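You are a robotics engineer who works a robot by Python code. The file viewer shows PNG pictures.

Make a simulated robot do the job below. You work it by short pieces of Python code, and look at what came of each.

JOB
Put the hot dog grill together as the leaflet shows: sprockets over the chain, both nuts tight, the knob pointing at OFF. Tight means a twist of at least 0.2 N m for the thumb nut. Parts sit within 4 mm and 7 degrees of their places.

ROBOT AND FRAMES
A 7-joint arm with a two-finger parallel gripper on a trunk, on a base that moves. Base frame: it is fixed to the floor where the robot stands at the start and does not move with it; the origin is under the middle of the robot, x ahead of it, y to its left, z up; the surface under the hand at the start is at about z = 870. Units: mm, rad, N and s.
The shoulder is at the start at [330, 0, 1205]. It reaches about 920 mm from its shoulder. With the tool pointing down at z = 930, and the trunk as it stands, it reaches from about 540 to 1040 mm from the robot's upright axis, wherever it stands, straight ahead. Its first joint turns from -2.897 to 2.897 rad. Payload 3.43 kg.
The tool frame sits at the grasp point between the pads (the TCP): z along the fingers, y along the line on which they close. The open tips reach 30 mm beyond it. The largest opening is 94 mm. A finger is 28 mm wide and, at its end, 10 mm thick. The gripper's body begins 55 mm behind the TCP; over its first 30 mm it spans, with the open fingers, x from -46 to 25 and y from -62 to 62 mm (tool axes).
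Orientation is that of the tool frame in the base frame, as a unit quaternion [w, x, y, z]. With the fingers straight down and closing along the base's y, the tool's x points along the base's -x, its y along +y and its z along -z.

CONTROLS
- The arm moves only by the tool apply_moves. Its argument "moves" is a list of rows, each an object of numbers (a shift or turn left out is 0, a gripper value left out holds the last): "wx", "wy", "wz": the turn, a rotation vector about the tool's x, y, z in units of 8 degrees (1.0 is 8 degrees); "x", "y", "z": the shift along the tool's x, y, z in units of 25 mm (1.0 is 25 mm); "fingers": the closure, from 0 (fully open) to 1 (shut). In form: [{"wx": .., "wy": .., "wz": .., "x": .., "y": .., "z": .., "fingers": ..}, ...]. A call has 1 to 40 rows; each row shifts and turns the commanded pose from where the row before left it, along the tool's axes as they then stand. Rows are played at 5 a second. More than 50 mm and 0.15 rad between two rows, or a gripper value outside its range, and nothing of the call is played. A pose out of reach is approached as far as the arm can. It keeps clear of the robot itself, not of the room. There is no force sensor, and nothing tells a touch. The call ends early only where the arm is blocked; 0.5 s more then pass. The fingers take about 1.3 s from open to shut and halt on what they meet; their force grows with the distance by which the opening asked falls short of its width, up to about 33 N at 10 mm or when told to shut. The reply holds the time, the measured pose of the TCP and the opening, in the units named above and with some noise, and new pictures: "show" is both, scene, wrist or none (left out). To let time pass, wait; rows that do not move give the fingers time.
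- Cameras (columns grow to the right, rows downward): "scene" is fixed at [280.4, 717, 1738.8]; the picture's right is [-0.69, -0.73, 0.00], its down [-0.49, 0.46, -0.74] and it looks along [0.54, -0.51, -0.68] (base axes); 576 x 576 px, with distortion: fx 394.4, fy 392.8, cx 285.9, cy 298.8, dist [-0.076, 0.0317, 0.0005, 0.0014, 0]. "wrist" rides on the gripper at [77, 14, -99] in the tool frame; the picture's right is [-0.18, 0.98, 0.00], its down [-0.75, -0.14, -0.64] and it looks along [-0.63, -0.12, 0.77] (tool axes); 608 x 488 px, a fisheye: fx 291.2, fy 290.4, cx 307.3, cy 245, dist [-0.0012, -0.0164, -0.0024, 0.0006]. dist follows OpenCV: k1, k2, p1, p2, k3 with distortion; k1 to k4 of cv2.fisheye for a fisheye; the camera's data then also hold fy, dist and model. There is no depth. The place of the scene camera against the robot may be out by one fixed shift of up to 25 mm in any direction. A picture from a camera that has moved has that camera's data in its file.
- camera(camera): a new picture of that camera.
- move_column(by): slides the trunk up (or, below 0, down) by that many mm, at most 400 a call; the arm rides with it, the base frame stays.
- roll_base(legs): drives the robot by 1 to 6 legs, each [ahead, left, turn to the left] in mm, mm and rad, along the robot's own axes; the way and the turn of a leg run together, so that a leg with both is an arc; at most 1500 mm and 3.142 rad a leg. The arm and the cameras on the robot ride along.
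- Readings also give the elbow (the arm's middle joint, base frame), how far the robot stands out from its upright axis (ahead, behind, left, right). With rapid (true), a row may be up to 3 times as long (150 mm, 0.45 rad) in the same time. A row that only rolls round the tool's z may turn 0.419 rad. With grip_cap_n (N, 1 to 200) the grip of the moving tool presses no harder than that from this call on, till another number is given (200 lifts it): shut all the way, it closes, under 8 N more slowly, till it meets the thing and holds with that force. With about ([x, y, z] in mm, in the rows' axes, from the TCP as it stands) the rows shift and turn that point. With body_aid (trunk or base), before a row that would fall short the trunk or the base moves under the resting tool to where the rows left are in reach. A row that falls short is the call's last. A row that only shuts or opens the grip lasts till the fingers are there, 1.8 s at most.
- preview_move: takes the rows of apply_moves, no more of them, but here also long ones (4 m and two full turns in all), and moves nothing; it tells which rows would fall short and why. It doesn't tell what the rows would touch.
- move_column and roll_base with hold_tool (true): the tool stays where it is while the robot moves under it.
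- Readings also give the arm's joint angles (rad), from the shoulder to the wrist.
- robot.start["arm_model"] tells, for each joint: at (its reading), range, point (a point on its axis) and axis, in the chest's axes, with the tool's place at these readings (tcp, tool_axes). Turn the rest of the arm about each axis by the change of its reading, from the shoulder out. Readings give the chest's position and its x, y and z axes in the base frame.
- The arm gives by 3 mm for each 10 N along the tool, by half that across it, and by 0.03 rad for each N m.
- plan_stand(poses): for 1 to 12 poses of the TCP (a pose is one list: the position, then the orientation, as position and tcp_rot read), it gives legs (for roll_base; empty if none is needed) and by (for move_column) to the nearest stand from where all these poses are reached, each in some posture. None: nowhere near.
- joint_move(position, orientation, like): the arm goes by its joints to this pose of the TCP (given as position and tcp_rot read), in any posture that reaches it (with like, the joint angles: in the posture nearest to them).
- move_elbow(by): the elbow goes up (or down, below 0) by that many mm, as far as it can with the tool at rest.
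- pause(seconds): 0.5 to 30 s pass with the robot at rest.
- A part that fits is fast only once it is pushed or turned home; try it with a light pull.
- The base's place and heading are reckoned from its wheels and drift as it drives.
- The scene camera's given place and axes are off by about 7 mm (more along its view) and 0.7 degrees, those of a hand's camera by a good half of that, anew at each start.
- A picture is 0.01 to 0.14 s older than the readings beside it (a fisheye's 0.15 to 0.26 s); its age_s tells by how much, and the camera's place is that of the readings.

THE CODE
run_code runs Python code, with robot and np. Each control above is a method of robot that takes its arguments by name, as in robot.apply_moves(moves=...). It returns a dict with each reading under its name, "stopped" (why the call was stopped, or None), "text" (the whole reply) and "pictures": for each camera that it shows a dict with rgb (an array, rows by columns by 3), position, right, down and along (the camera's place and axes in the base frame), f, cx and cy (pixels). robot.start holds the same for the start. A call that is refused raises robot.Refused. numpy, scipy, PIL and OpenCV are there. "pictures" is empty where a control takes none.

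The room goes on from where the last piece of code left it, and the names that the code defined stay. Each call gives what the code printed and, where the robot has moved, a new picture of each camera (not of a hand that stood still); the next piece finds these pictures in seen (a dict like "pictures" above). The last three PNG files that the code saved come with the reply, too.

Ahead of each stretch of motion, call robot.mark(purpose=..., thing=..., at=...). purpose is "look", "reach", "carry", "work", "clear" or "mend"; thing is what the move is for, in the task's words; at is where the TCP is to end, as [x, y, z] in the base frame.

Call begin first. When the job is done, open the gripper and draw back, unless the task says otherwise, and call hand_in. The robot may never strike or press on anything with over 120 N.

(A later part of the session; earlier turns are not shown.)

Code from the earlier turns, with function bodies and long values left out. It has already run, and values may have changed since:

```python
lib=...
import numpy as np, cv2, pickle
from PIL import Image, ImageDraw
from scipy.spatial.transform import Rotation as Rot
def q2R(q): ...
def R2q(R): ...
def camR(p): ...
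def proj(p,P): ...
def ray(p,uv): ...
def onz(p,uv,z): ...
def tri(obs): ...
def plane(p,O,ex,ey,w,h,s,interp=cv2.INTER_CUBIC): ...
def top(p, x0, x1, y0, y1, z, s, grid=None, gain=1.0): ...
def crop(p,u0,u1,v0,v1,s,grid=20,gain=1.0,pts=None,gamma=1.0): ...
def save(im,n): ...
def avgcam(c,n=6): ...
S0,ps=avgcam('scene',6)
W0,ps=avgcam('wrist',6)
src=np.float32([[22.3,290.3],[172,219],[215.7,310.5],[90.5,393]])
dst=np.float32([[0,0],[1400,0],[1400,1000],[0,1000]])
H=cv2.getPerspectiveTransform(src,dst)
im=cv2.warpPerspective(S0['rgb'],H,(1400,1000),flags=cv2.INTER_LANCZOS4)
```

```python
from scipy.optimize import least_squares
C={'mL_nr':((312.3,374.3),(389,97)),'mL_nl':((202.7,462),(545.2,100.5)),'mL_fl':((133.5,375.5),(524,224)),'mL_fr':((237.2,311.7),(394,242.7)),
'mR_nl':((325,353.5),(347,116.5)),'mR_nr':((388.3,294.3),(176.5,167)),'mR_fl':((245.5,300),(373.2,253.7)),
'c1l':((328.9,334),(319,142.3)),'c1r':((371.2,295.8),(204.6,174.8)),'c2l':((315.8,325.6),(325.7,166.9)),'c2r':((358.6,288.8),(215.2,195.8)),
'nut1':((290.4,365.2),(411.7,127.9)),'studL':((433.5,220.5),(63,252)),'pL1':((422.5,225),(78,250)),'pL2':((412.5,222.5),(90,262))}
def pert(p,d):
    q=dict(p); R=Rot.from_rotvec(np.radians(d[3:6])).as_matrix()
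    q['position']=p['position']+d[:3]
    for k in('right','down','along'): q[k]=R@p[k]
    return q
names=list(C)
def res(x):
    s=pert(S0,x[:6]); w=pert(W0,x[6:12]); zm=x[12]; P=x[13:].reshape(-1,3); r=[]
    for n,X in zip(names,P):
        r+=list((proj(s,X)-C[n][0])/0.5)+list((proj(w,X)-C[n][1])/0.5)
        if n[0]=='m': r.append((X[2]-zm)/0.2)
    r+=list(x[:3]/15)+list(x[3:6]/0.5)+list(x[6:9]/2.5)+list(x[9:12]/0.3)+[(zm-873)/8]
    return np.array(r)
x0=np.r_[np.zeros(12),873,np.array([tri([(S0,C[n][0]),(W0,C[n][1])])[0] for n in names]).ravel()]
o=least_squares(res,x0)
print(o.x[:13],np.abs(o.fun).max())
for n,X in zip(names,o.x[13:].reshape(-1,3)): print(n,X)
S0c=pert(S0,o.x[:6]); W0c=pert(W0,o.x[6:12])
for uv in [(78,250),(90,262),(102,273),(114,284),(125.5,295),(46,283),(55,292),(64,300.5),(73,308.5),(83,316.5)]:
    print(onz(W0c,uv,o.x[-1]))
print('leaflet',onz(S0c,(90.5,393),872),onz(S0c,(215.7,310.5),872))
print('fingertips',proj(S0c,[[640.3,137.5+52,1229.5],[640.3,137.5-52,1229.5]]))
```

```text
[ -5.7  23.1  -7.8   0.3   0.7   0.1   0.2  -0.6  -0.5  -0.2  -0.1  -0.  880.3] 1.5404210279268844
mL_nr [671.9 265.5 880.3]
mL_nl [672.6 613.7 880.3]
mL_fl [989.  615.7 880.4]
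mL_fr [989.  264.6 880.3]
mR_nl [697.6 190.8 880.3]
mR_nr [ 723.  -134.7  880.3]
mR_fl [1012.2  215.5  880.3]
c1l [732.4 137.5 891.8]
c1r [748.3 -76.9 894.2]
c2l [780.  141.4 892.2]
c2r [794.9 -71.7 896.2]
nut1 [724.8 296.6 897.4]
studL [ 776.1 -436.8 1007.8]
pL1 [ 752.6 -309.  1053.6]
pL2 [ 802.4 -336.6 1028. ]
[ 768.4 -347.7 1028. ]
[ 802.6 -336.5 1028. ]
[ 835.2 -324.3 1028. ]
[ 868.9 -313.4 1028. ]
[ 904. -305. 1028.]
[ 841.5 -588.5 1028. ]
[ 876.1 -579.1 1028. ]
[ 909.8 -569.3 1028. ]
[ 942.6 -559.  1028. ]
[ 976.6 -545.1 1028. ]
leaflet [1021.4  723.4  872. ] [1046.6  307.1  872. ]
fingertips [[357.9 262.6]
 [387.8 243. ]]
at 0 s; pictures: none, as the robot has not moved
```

```python
am=robot.start['arm_model']
AT=np.array(am['at']);PT=np.array(am['point']);AX=np.array(am['axis']);AX/=np.linalg.norm(AX,axis=1,keepdims=True);RNG=np.array(am['range'])
T0=np.array(am['tcp']);R0=np.array(am['tool_axes']).T
def fk(q,full=False):
    R=np.eye(3);t=np.zeros(3);pts=[]
    for i in range(7):
        pts.append(R@PT[i]+t)
        Ri=Rot.from_rotvec(AX[i]*(q[i]-AT[i])).as_matrix()
        t=R@(PT[i]-Ri@PT[i])+t; R=R@Ri
    if full: return R@T0+t,R@R0,np.array(pts)
    return R@T0+t,R@R0
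for q4 in [0.035,0.1,0.2,0.3,0.4,0.5,0.7,2.56]:
    q=AT.copy();q[3]=q4; print(q4,np.linalg.norm(fk(q,True)[2][5]))
for z in (960,980,1000):
    print(z,[onz(W0c,uv,z).round() for uv in [(78,250),(125.5,295),(46,283),(83,316.5)]])
print('grill base corners',onz(W0c,(75,190),882),onz(W0c,(149,268),882))
save(crop(S0,380,576,170,576,3,20,1.3),'a.png')
for z in (100,200,300): print(z,onz(S0c,[(420,570),(425,540),(440,505),(470,484),(500,482)],z))
print(robot.plan_stand(poses=[[850,-735,1050,0,0,1,0],[1053,-675,1000,0,0,1,0],[980,290,900,0,0,1,0],[700,290,900,0,0,1,0]]))
print(robot.plan_stand(poses=[[850,-735,1050,0,0,1,0],[1053,-675,1000,0,0,1,0],[945,585,910,0,0,1,0],[695,580,910,0,0,1,0]]))
```

```text
0.035 702.962380547161
0.1 702.6148724543053
0.2 700.639253392195
0.3 696.9217525846806
0.4 691.4718125491437
0.5 684.3032821411251
0.7 664.8877005118335
2.56 219.39441101670158
960 [array([ 810., -450.,  960.]), array([ 974., -399.,  960.]), array([ 899., -740.,  960.]), array([1061., -688.,  960.])]
980 [array([ 798., -420.,  980.]), array([ 953., -371.,  980.]), array([ 882., -696.,  980.]), array([1036., -646.,  980.])]
1000 [array([ 786., -390., 1000.]), array([ 933., -344., 1000.]), array([ 865., -651., 1000.]), array([1012., -604., 1000.])]
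grill base corners [ 691.8 -432.   882. ] [ 960.6 -343.3  882. ]
100 [[ 180.   166.3  100. ]
 [ 221.9   70.   100. ]
 [ 250.6  -80.9  100. ]
 [ 208.5 -242.8  100. ]
 [ 124.8 -340.4  100. ]]
200 [[ 185.8  201.5  200. ]
 [ 225.1  111.1  200. ]
 [ 252.1  -30.5  200. ]
 [ 212.6 -182.6  200. ]
 [ 134.  -274.2  200. ]]
300 [[ 191.6  236.7  300. ]
 [ 228.3  152.2  300. ]
 [ 253.6   19.8  300. ]
 [ 216.6 -122.3  300. ]
 [ 143.2 -207.9  300. ]]
{'stopped': None, 'text': 'legs: [[300.0, -225.0, 0.0]]\nby: 0.0', 'legs': [[300.0, -225.0, 0.0]], 'by': 0.0, 'pictures': {}}
{'stopped': None, 'text': 'legs: None\nby: None', 'legs': None, 'by': None, 'pictures': {}}
at 0 s; pictures: scene, wrist, a.png
```

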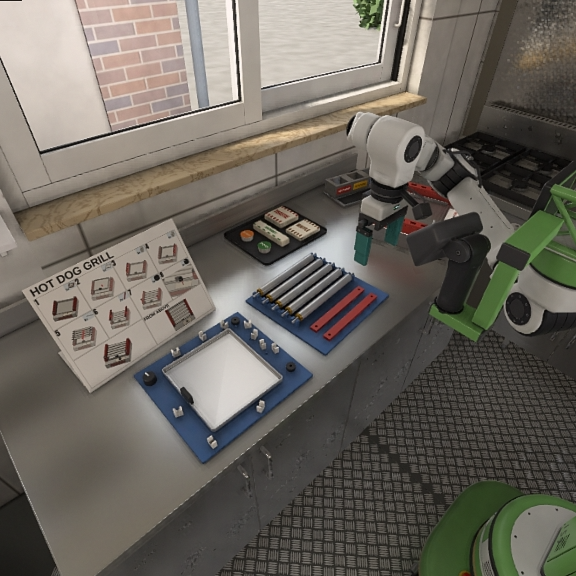

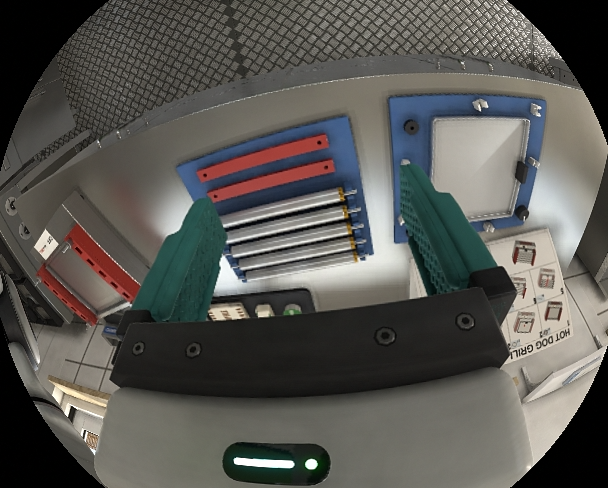

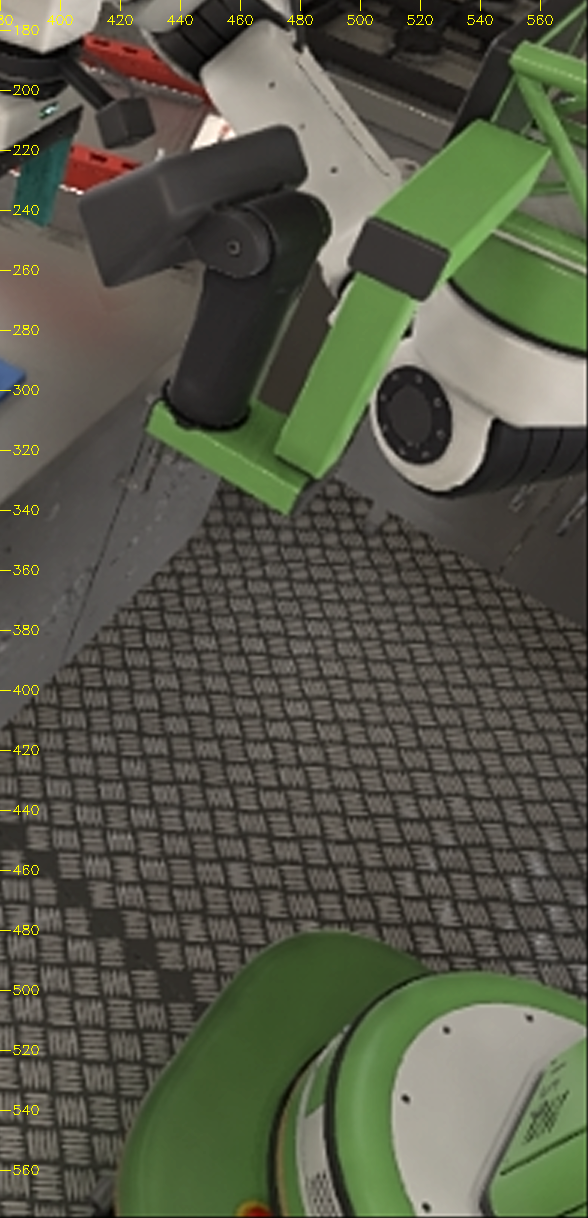

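```python
lib2=r'''
def Rdown(yaw_deg=0,pitch_deg=0,roll_deg=0):
    # yaw about base z; pitch about tool y (positive: fingers lean toward tool +x); roll about tool x
    return Rot.from_euler('z',yaw_deg,degrees=True).as_matrix()@np.diag([-1.,1,-1])@Rot.from_euler('y',pitch_deg,degrees=True).as_matrix()@Rot.from_euler('x',roll_deg,degrees=True).as_matrix()
def yawof(R): return np.degrees(np.arctan2(-R[0,1],R[1,1]))
def fing(w): return float(np.clip(1-w/94.,0,1))
def mkrows(p0,R0_,poses):
    rows=[];p=np.array(p0,float);R=R0_
    for P,Q,f in poses:
        d=R.T@(np.array(P)-p)/25; w=Rot.from_matrix(R.T@Q).as_rotvec()/np.radians(8)
        r=dict(x=float(d[0]),y=float(d[1]),z=float(d[2]),wx=float(w[0]),wy=float(w[1]),wz=float(w[2]))
        if f is not None: r['fingers']=float(f)
        rows.append(r);p=np.array(P,float);R=Q
    return rows
def path(p0,R0_,wps,v=42,w=0.135,blend=40,ease=True):
    # wps: list of (pos,R,fingers or None[,speed]); returns sampled poses on a smooth path
    Ps=[np.array(p0,float)]+[np.array(a[0],float) for a in wps]; Rs=[R0_]+[a[1] for a in wps]
    dense=[];T=[];t=0
    for i,a in enumerate(wps):
        rv=a[4] if len(a)>4 else Rot.from_matrix(Rs[i].T@Rs[i+1]).as_rotvec()
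        vv=a[3] if len(a)>3 and a[3] else v
        dur=max(np.linalg.norm(Ps[i+1]-Ps[i])/vv,np.linalg.norm(rv)/w,1e-3)
        n=max(2,int(dur*20))
        for k in range(1,n+1):
            s=k/n; dense.append((Ps[i]+(Ps[i+1]-Ps[i])*s,Rs[i]@Rot.from_rotvec(rv*s).as_matrix(),a[2])); T.append(t+dur*s)
        t+=dur
    T=np.array(T); tot=t
    if ease and tot>2.5:
        n=int(np.ceil(tot+1.2)); inc=np.ones(n); inc[0]=0.5; inc[-1]=0.35; inc[-2]=0.8
        if inc.sum()<tot: inc=np.r_[inc[:1],1,inc[1:]]
        ts=np.cumsum(inc)/inc.sum()*tot
    else:
        n=int(np.ceil(tot-1e-6)); n=max(n,1); ts=np.arange(1,n+1)/n*tot
    PP=np.array([d[0] for d in dense]); out=[]
    T0_=np.r_[0,T]; PP0=np.vstack([Ps[0],PP])
    for tt in ts:
        j=min(np.searchsorted(T,tt-1e-9),len(T)-1)
        P=np.array([np.interp(tt,T0_,PP0[:,k]) for k in range(3)])
        out.append((P,dense[j][1],dense[j][2]))
    out[-1]=(Ps[-1],Rs[-1],wps[-1][2])
    return out
class St: pass
def show(r):
    R=q2R(r['tcp_rot']); p=np.array(r['position'])
    e=Rot.from_matrix(R@st.R.T).as_rotvec()
    print('t',r['clock'],'pos',p,'err',p-st.p,'roterr(deg)',np.round(np.degrees(e),2).tolist(),'grip',r['grip_width'],'q',r['joint angles'],'elbow',r['elbow'],'chest',r['chest position'],'STOP' if r['stopped'] else '',r['stopped'] or '')
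def go(wps,v=42,w=0.135,preview=False,ease=True,hold=0,**kw):
    poses=path(st.p,st.R,wps,v,w,ease=ease)
    poses+= [poses[-1]]*hold
    rows=mkrows(st.p,st.R,poses)
    if preview:
        r=robot.preview_move(moves=rows[:40]); print(len(rows),'rows:',r['text']); return r
    for i in range(0,len(rows),40):
        r=robot.apply_moves(moves=rows[i:i+40],**kw)
        if r['stopped']: break
    st.p=poses[-1][0].copy(); st.R=poses[-1][1].copy(); st.r=r; LOG.append((st.p.copy(),st.R.copy(),{k:v for k,v in r.items() if k!='pictures'}))
    show(r)
    if r['stopped']: print(r['text'])
    return r
def snap(name,n=4,cam='wrist'):
    ps=[robot.camera(camera=cam)['pictures'][cam] for i in range(n+1)][1:]
    p=dict(ps[-1]); p['rgb']=np.mean([q['rgb'].astype(float) for q in ps],0).round().astype(np.uint8)
    p['cmd']=(st.p.copy(),st.R.copy()); p['read']={k:v for k,v in st.r.items() if k not in('pictures','text')}; p['stand']=st.stand
    PIC[name]=p; pickle.dump(p,open('pic_%s.pkl'%name,'wb')); return p
'''
open('lib2.py','w').write(lib2); exec(lib2)
st=St(); st.p=np.array(robot.start['position']); st.R=Rdown(0); st.r=robot.start; st.stand=0; LOG=[]; PIC={'w0':W0,'s0':S0}
robot.mark(purpose='reach',thing='stand at the counter between the drip tray and the grill',at=[910,147,1259])
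r=robot.roll_base(legs=[[270,10,0]]); print(r['text']); st.r=r; st.stand=1
st.p=np.array(r['position']); st.R=q2R(r['tcp_rot'])
W1=snap('w1'); print(W1['position'],W1['right'],W1['along'])
```

```text
clock: 3.0
position: [918.3, 148.0, 1260.4]
tcp_rot: [0.0, -0.001, 1.0, 0.0]
grip_width: 94.0
joint angles: [0.539, 1.805, -1.007, 1.878, -1.138, 2.011, -1.637]
elbow: [928.9, -142.9, 1311.1]
trunk travel left (down, up): [-400.0, 210.0]
robot x, y, heading: [274.5, 7.6, -0.001]
stands out: [760.0, 450.0, 290.0, 290.0]
chest position: [606.6, 11.1, 1205.3]
chest axes: [[1.0, 0.0017, -0.0003], [-0.0017, 1.0, 0.0], [0.0003, 0.0, 1.0]]
[ 839.6  163.4 1358.9] [0.2 1.  0. ] [ 0.6 -0.1 -0.8]
at 3 s; pictures: scene, wrist
```

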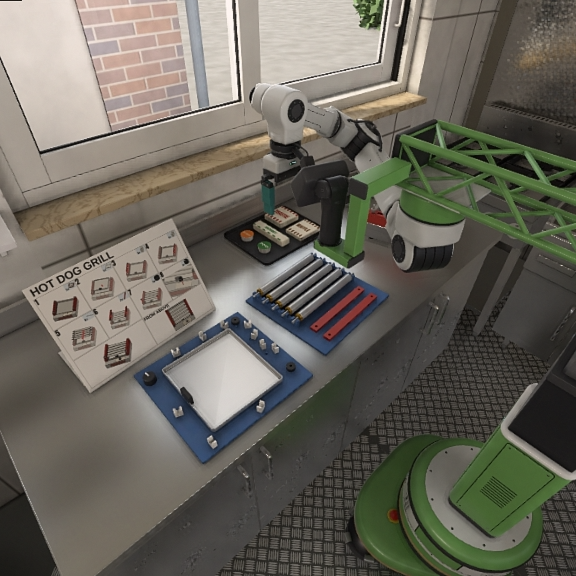

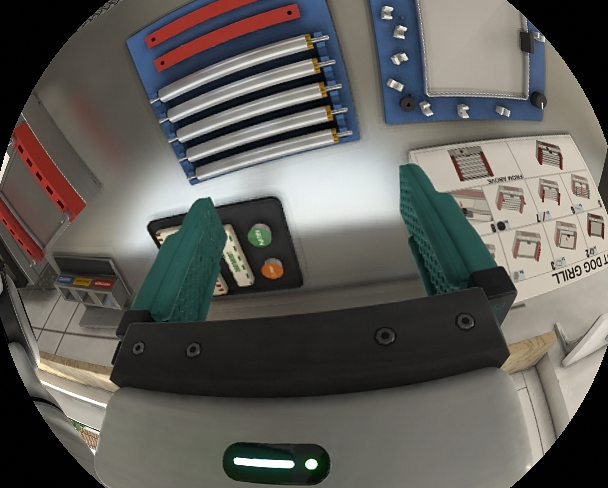

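```python
np.set_printoptions(precision=2,suppress=True,linewidth=170)
for i in range(3):
    p=robot.camera(camera='wrist')['pictures']['wrist']; print(p['position'],p['right'].tolist(),p['along'].tolist(),p['age_s'])
def virt(p,target,up,fov,size=(1200,900),gain=1.0,gamma=1.0):
    a=np.array(target,float)-p['position']; a/=np.linalg.norm(a)
    r=np.cross(a,up); r/=np.linalg.norm(r); d=np.cross(a,r)
    f=size[0]/2/np.tan(np.radians(fov/2))
    u,v=np.meshgrid(np.arange(size[0])-size[0]/2,np.arange(size[1])-size[1]/2)
    P=p['position']+(a*f+u[...,None]*r+v[...,None]*d)
    m=proj(p,P).astype(np.float32)
    im=cv2.remap(p['rgb'],m[...,0],m[...,1],cv2.INTER_CUBIC)
    return np.clip(255*(np.clip(im.astype(float)*gain,0,255)/255)**gamma,0,255).astype(np.uint8)
save(virt(W1,[1090,480,950],[0.7,0,0.7],55,(1400,1000),1.2),'a.png')
save(crop(W1,0,110,110,290,7,20,1.4),'b.png')
print(robot.preview_move(moves=mkrows(st.p,st.R,[([800,-520,1200],Rdown(17),None)]))['text'])
```

```text
[ 839.6  163.4 1358.9] [0.1806, 0.9836, 0.001] [0.6307, -0.115, -0.7674] 0.192
[ 839.6  163.4 1358.9] [0.1806, 0.9836, 0.001] [0.6307, -0.115, -0.7674] 0.192
[ 839.6  163.4 1358.9] [0.1806, 0.9836, 0.001] [0.6307, -0.115, -0.7674] 0.192
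would fall short: row 1 (row 1: joint 6, 7 at its end (1 is at the shoulder); short by 287.0 mm and 0.122 rad; another posture of the arm reaches the last pose; with body_aid the robot looks for a place from which the rows are in reach)
at 3 s; pictures: scene, wrist, a.png, b.png
```

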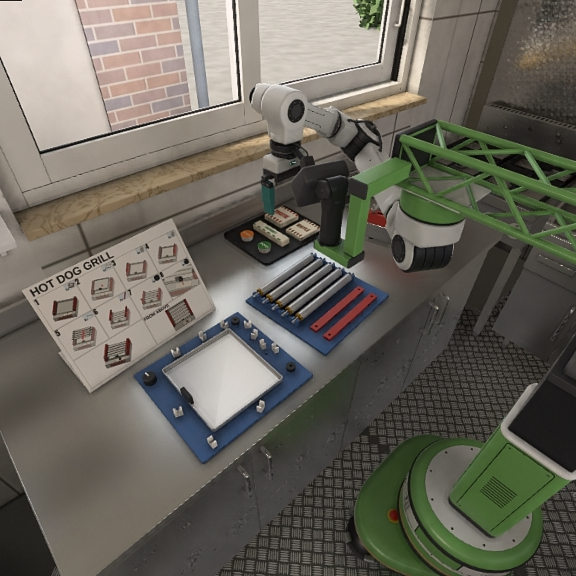

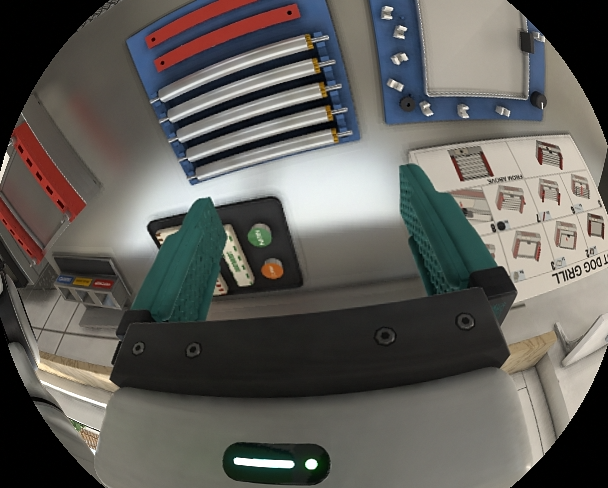

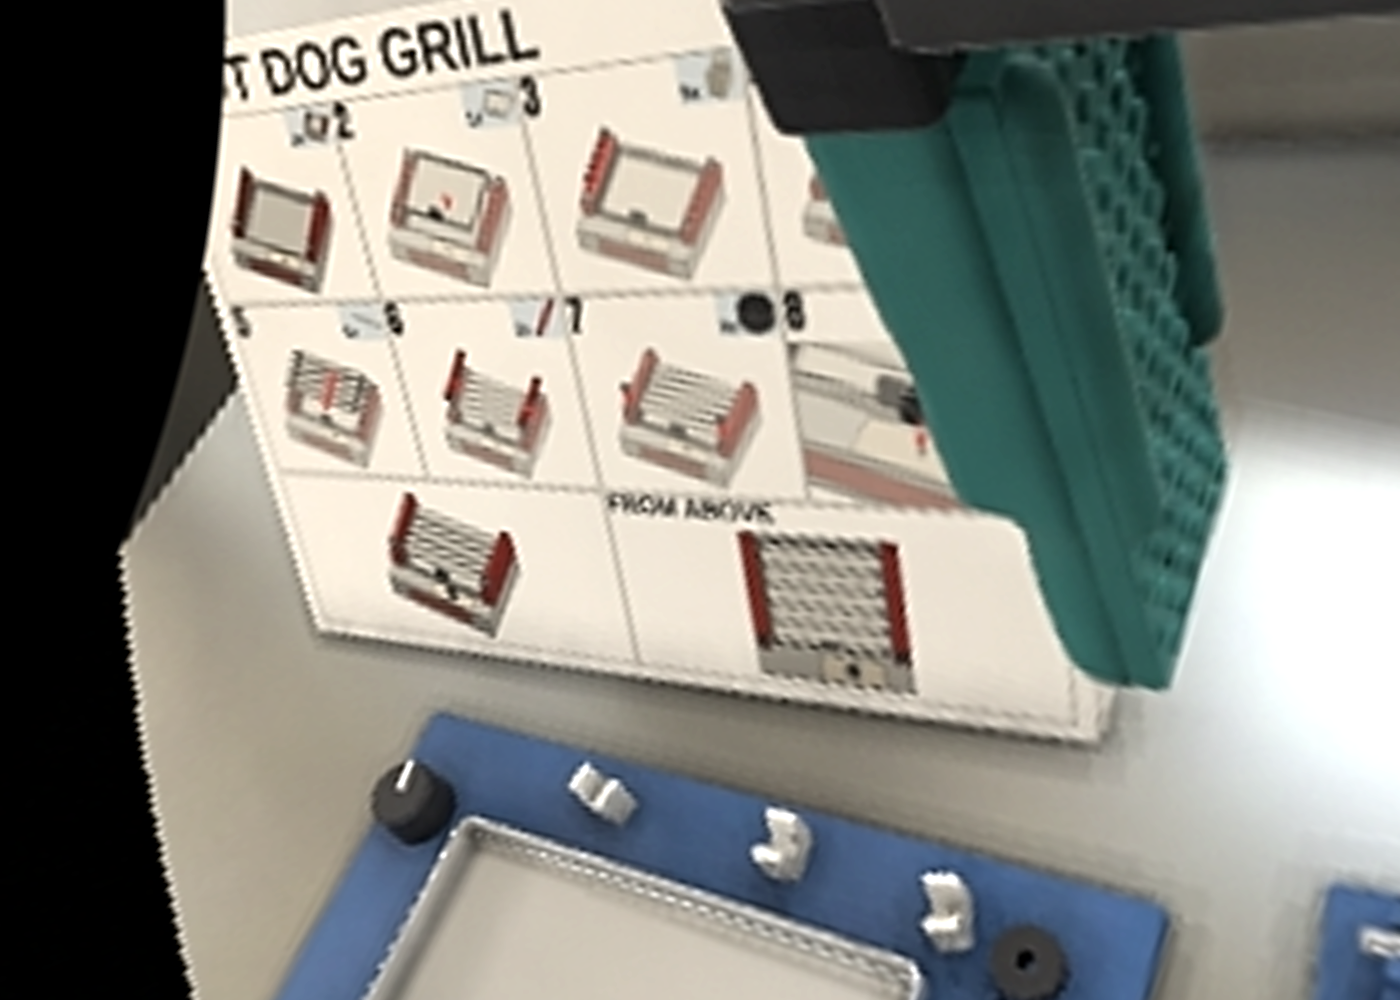

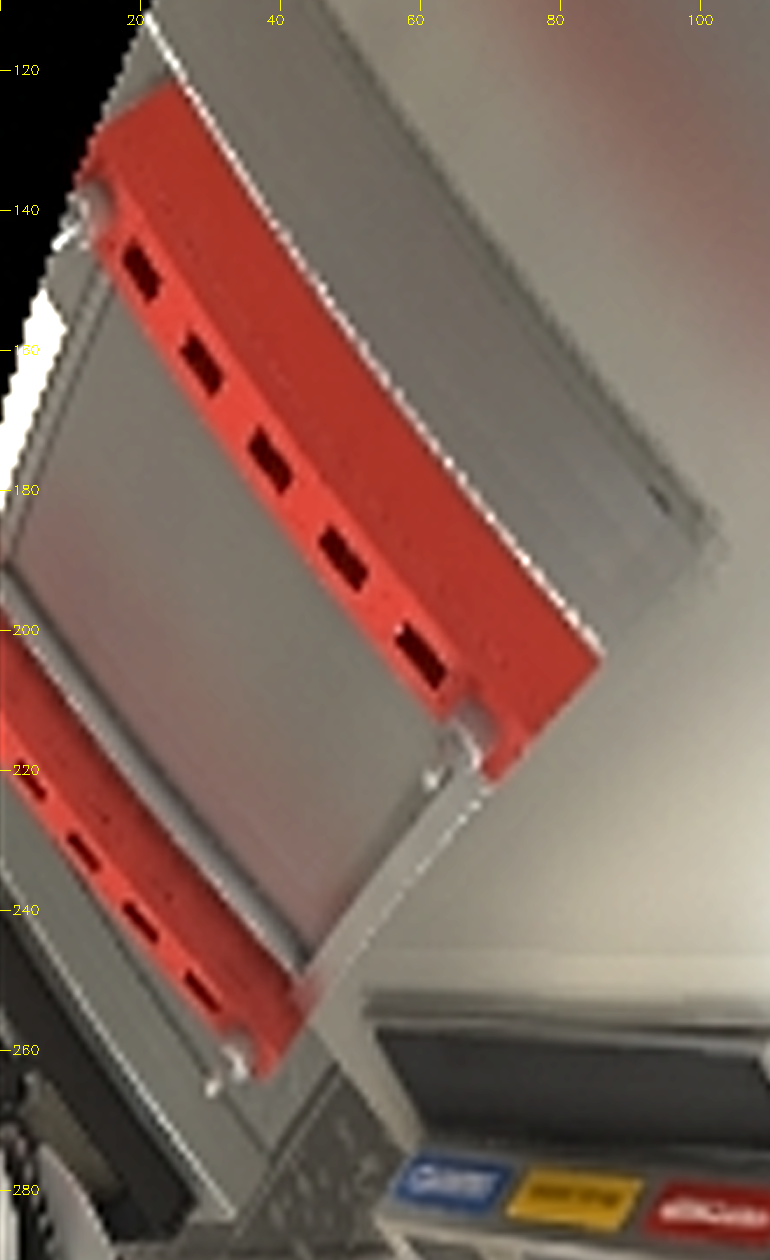

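```python
# rough stereo of the grill and the leaflet from the two hand pictures
for n,a,b in [('pL1',(78,250),(20,148.7)),('pL3',(102,273),(38.5,175.5)),('pL5',(125.5,295),(60,203.7)),('pR5',(83,316.5),(28.7,251.7)),('pR3',(64,300.5),(12,231.7)),('studLf',(63.3,251.7),(8,145)),('studRb',(86.5,328),(30.3,265.3))]:
    print(n,*tri([(W0,a),(W1,b)]))
print('leaf top-left',tri([(S0c,(22.3,290.3)),(W0,(574,348))]))
print('leaf bottom-left',tri([(W1,(570,134)),(W0,(547.5,227.5))]))
st.p=np.array([917.3,148.5,1260.]); st.R=Rdown(-0.1)
p1=([880,-330,1170],Rdown(-73),None)
go([p1],preview=True)
go([p1,([960,-490,1130],Rdown(-163),fing(30))],preview=True);
```

```text
pL1 [ 799.82 -422.93  973.09] [[0.2, -0.2], [-0.3, 0.2]]
pL3 [ 877.72 -397.18  972.53] [[0.1, -0.1], [-0.2, 0.1]]
pL5 [ 957.09 -373.99  972.41] [[0.3, -0.3], [-0.4, 0.3]]
pR5 [1044.96 -658.4   968.35] [[0.1, -0.1], [-0.2, 0.1]]
pR3 [ 967.45 -687.34  967.49] [[0.2, -0.3], [-0.3, 0.3]]
studLf [ 774.57 -428.88 1002.39] [[1.5, -1.5], [-1.8, 1.4]]
studRb [1073.79 -652.84  993.12] [[-0.0, 0.0], [-0.0, -0.0]]
leaf top-left (array([1166.55,  727.69, 1159.29]), [[-1.6, -7.6], [0.9, -6.7]])
leaf bottom-left (array([1016.35,  725.25,  883.43]), [[-1.2, -0.5], [1.0, 0.5]])
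13 rows: every row is in reach
25 rows: every row is in reach
at 3 s; pictures: scene, wrist
```

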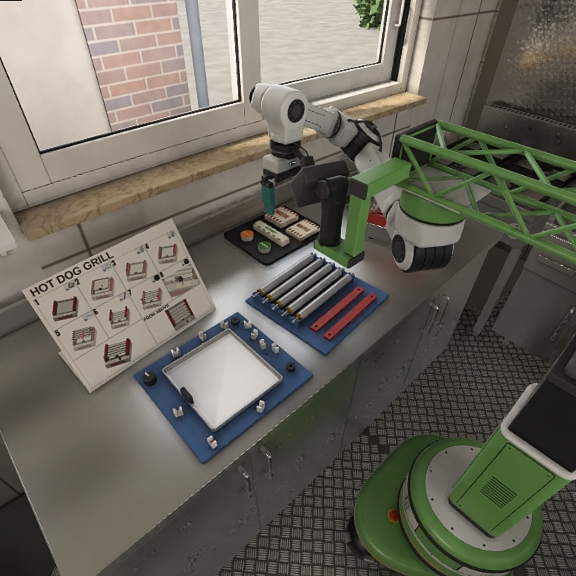

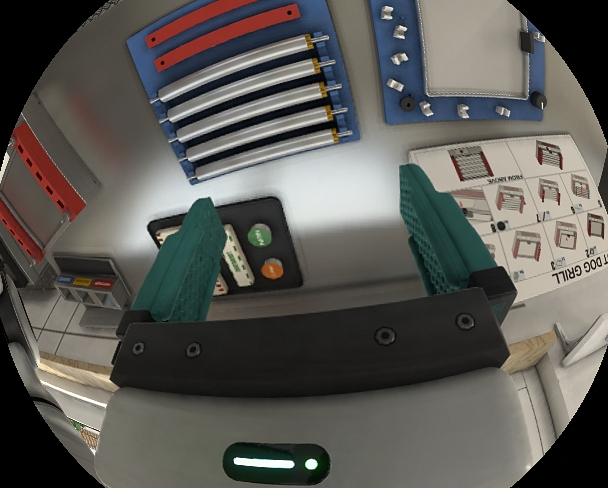

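```python
robot.mark(purpose='look',thing='grill body: chain, tray seat and bearing pockets',at=[890,-440,1150])
r=go([([890,-440,1150],Rdown(-73),None)])
W2=snap('w2'); print(W2['position'],W2['right'].tolist(),W2['along'].tolist())
save(crop(W2,60,560,0,330,3,20,1.2),'a.png')
```

```text
t 6.7 pos [ 891.  -439.5 1148.4] err [ 1.   0.5 -1.6] roterr(deg) [0.12, -0.23, 0.41] grip 94.0 q [1.752, 1.799, -1.449, 1.351, -1.37, 1.733, -2.241] elbow [576.6, -351.1, 1293.4] chest [607.0, 11.3, 1202.8]  
[ 881.5 -361.9 1246.6] [0.9932, 0.1163, 0.0027] [0.0767, -0.6376, -0.7665]
at 7 s; pictures: scene, wrist, a.png
```

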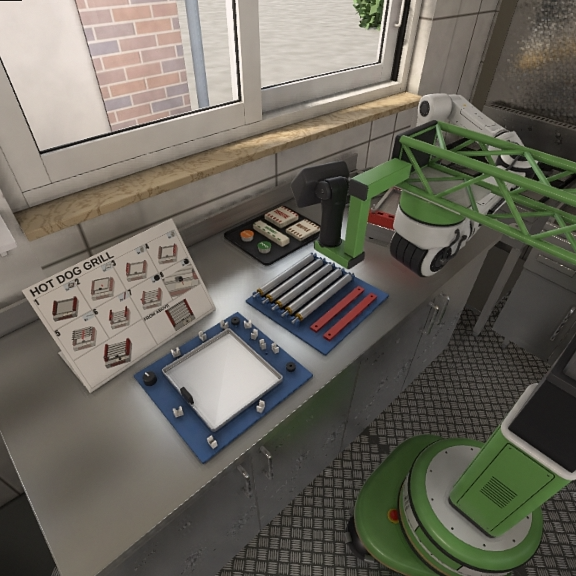

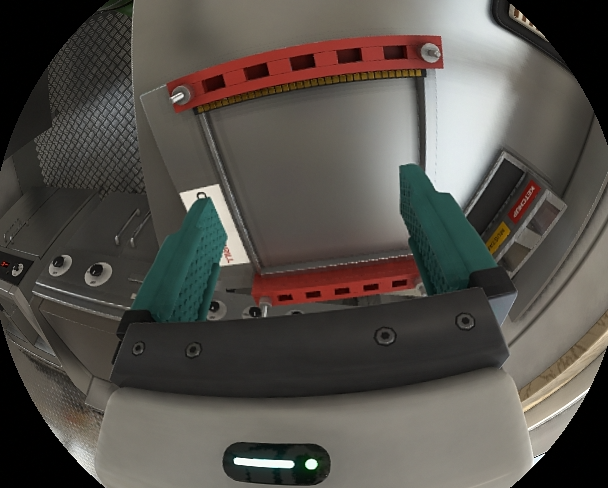

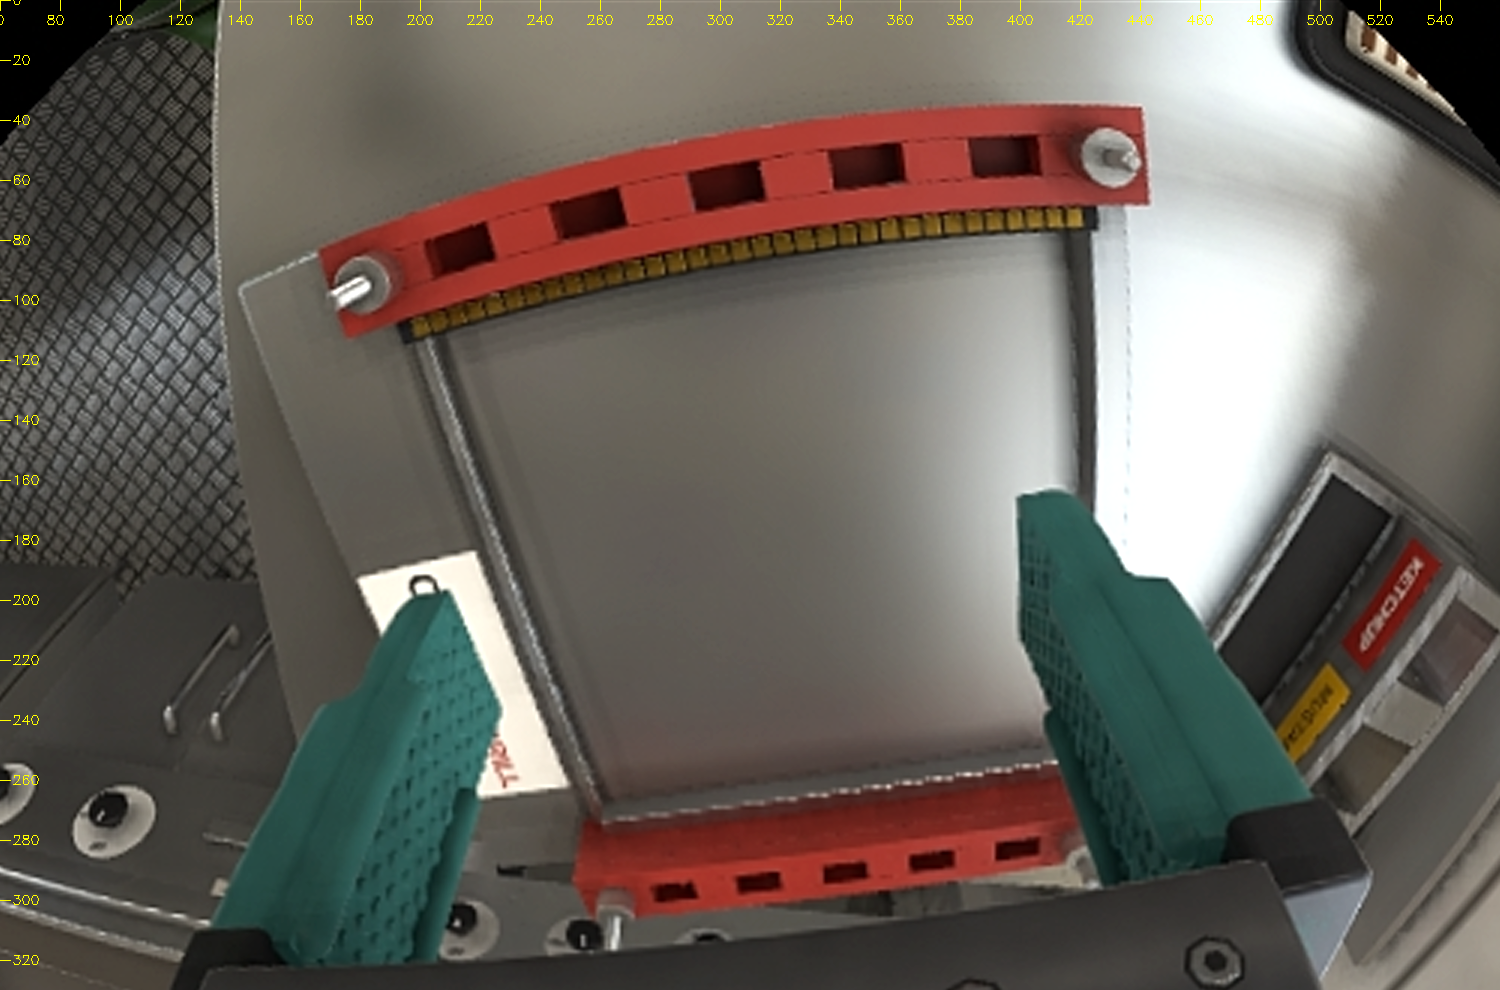

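```python
robot.mark(purpose='look',thing='grill body: tray seat, pockets and knob shaft from a second side',at=[960,-520,1120])
r=go([([960,-520,1120],Rdown(-163),fing(34))])
W3=snap('w3'); print(W3['position'],W3['right'].tolist(),W3['along'].tolist())
save(crop(W3,60,560,0,330,3,20,1.2),'a.png')
```

```text
t 9.8 pos [ 961.9 -521.1 1117.5] err [ 1.9 -1.1 -2.5] roterr(deg) [0.08, 0.24, 0.02] grip 33.6 q [1.452, 1.784, -1.623, 0.791, -1.382, 1.688, -0.951] elbow [689.0, -345.7, 1281.3] chest [607.1, 11.3, 1202.8]  
[1039.9 -511.3 1218.2] [0.1135, -0.9935, -0.0041] [-0.6402, -0.07, -0.765]
at 10 s; pictures: scene, wrist, a.png
```

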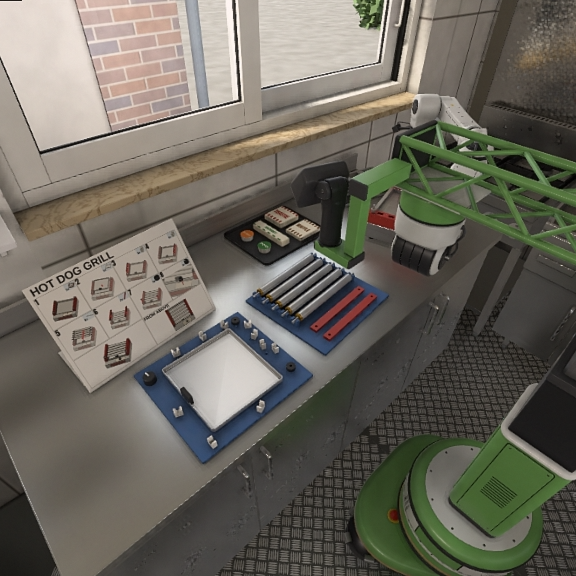

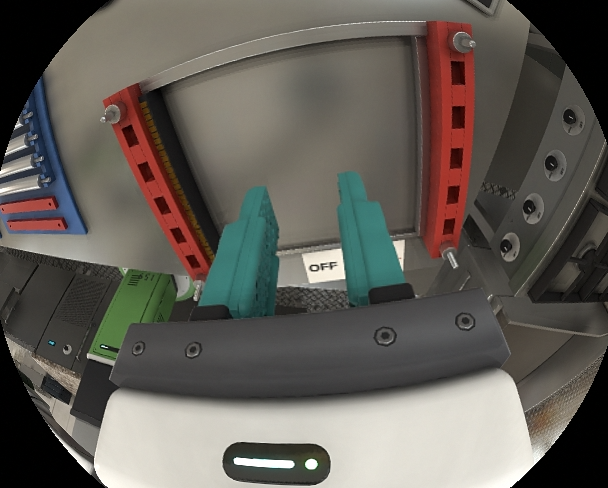

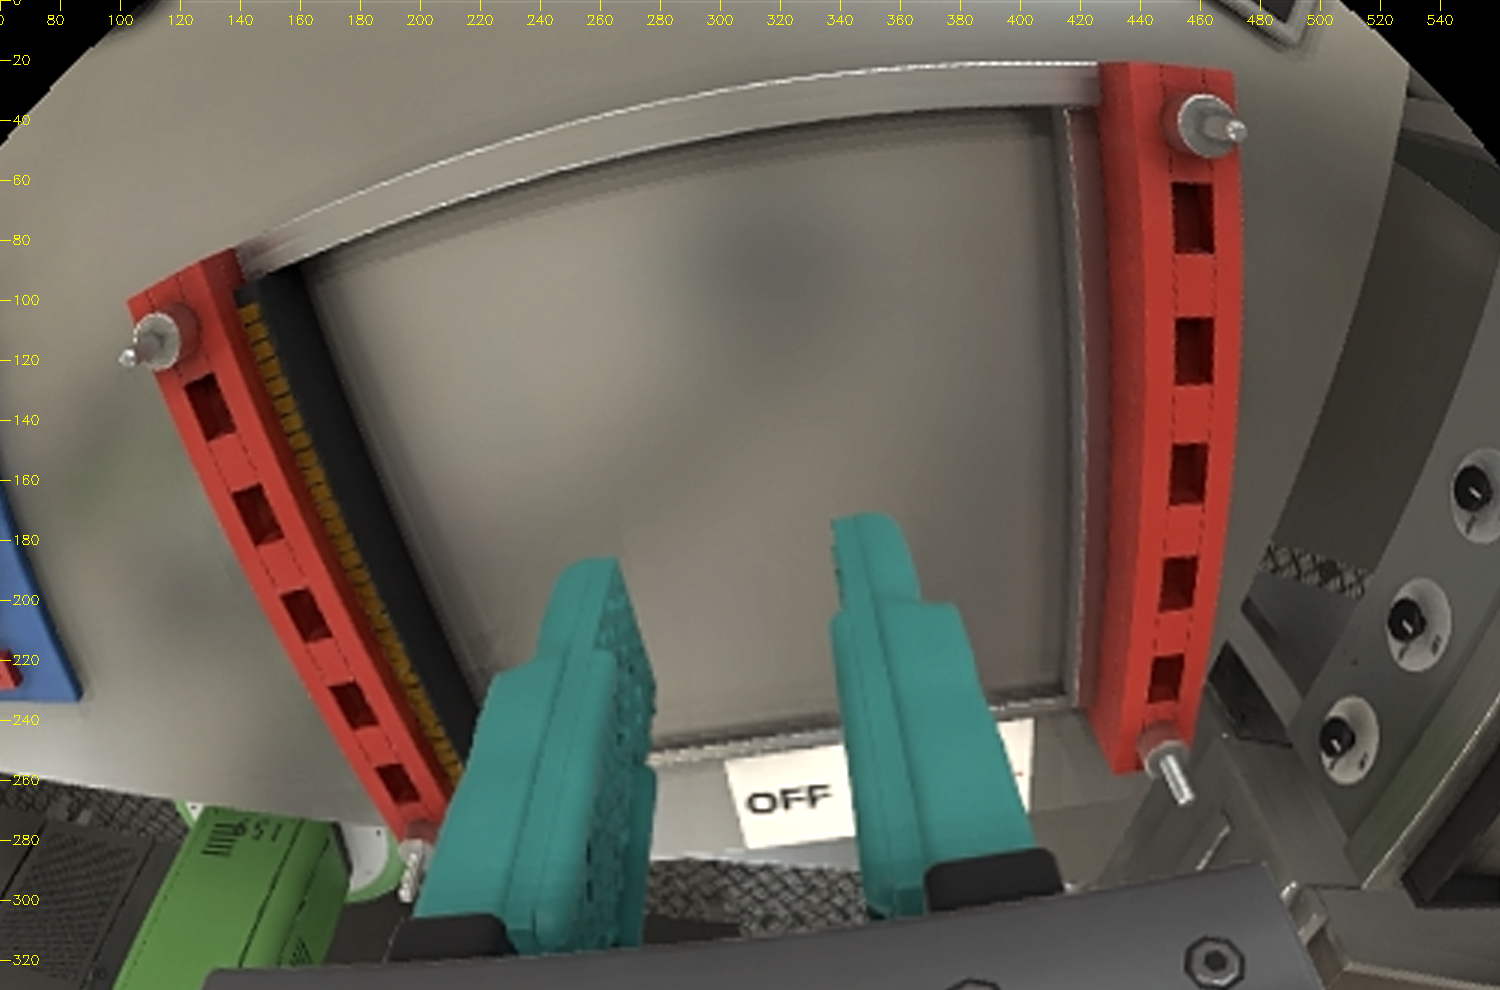

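```python
for p,t in ((W2,LOG[0][2]),(W3,LOG[1][2])):
    P,R=fk(np.array(t['joint angles'])); CA=np.array(t['chest axes']).T
    print('fk',CA@P+t['chest position'],'read',t['position'],'cam->tool',(p['position']-t['position'])@q2R(t['tcp_rot']), np.degrees(Rot.from_matrix(CA@R@q2R(t['tcp_rot']).T).as_rotvec()))
save(np.vstack([crop(W2,130,290,30,130,9,10,1.2),crop(W2,290,450,25,85,9,10,1.2)]),'a.png')
save(np.hstack([crop(W3,395,485,10,150,8,10,1.3),crop(W3,395,485,140,280,8,10,1.3)]),'b.png')
save(np.hstack([crop(W3,92,182,70,200,8,10,1.6),crop(W3,150,240,180,310,8,10,1.6)]),'c.png')
```

```text
fk [ 891.3  -440.37 1148.06] read [891.0, -439.5, 1148.4] cam->tool [ 76.96  14.58 -98.08] [-0.08  0.01 -0.12]
fk [ 962.51 -520.51 1118.55] read [961.9, -521.1, 1117.5] cam->tool [  77.08   13.2  -101.02] [ 0.1  -0.04 -0.02]
at 10 s; pictures: a.png, b.png, c.png
```

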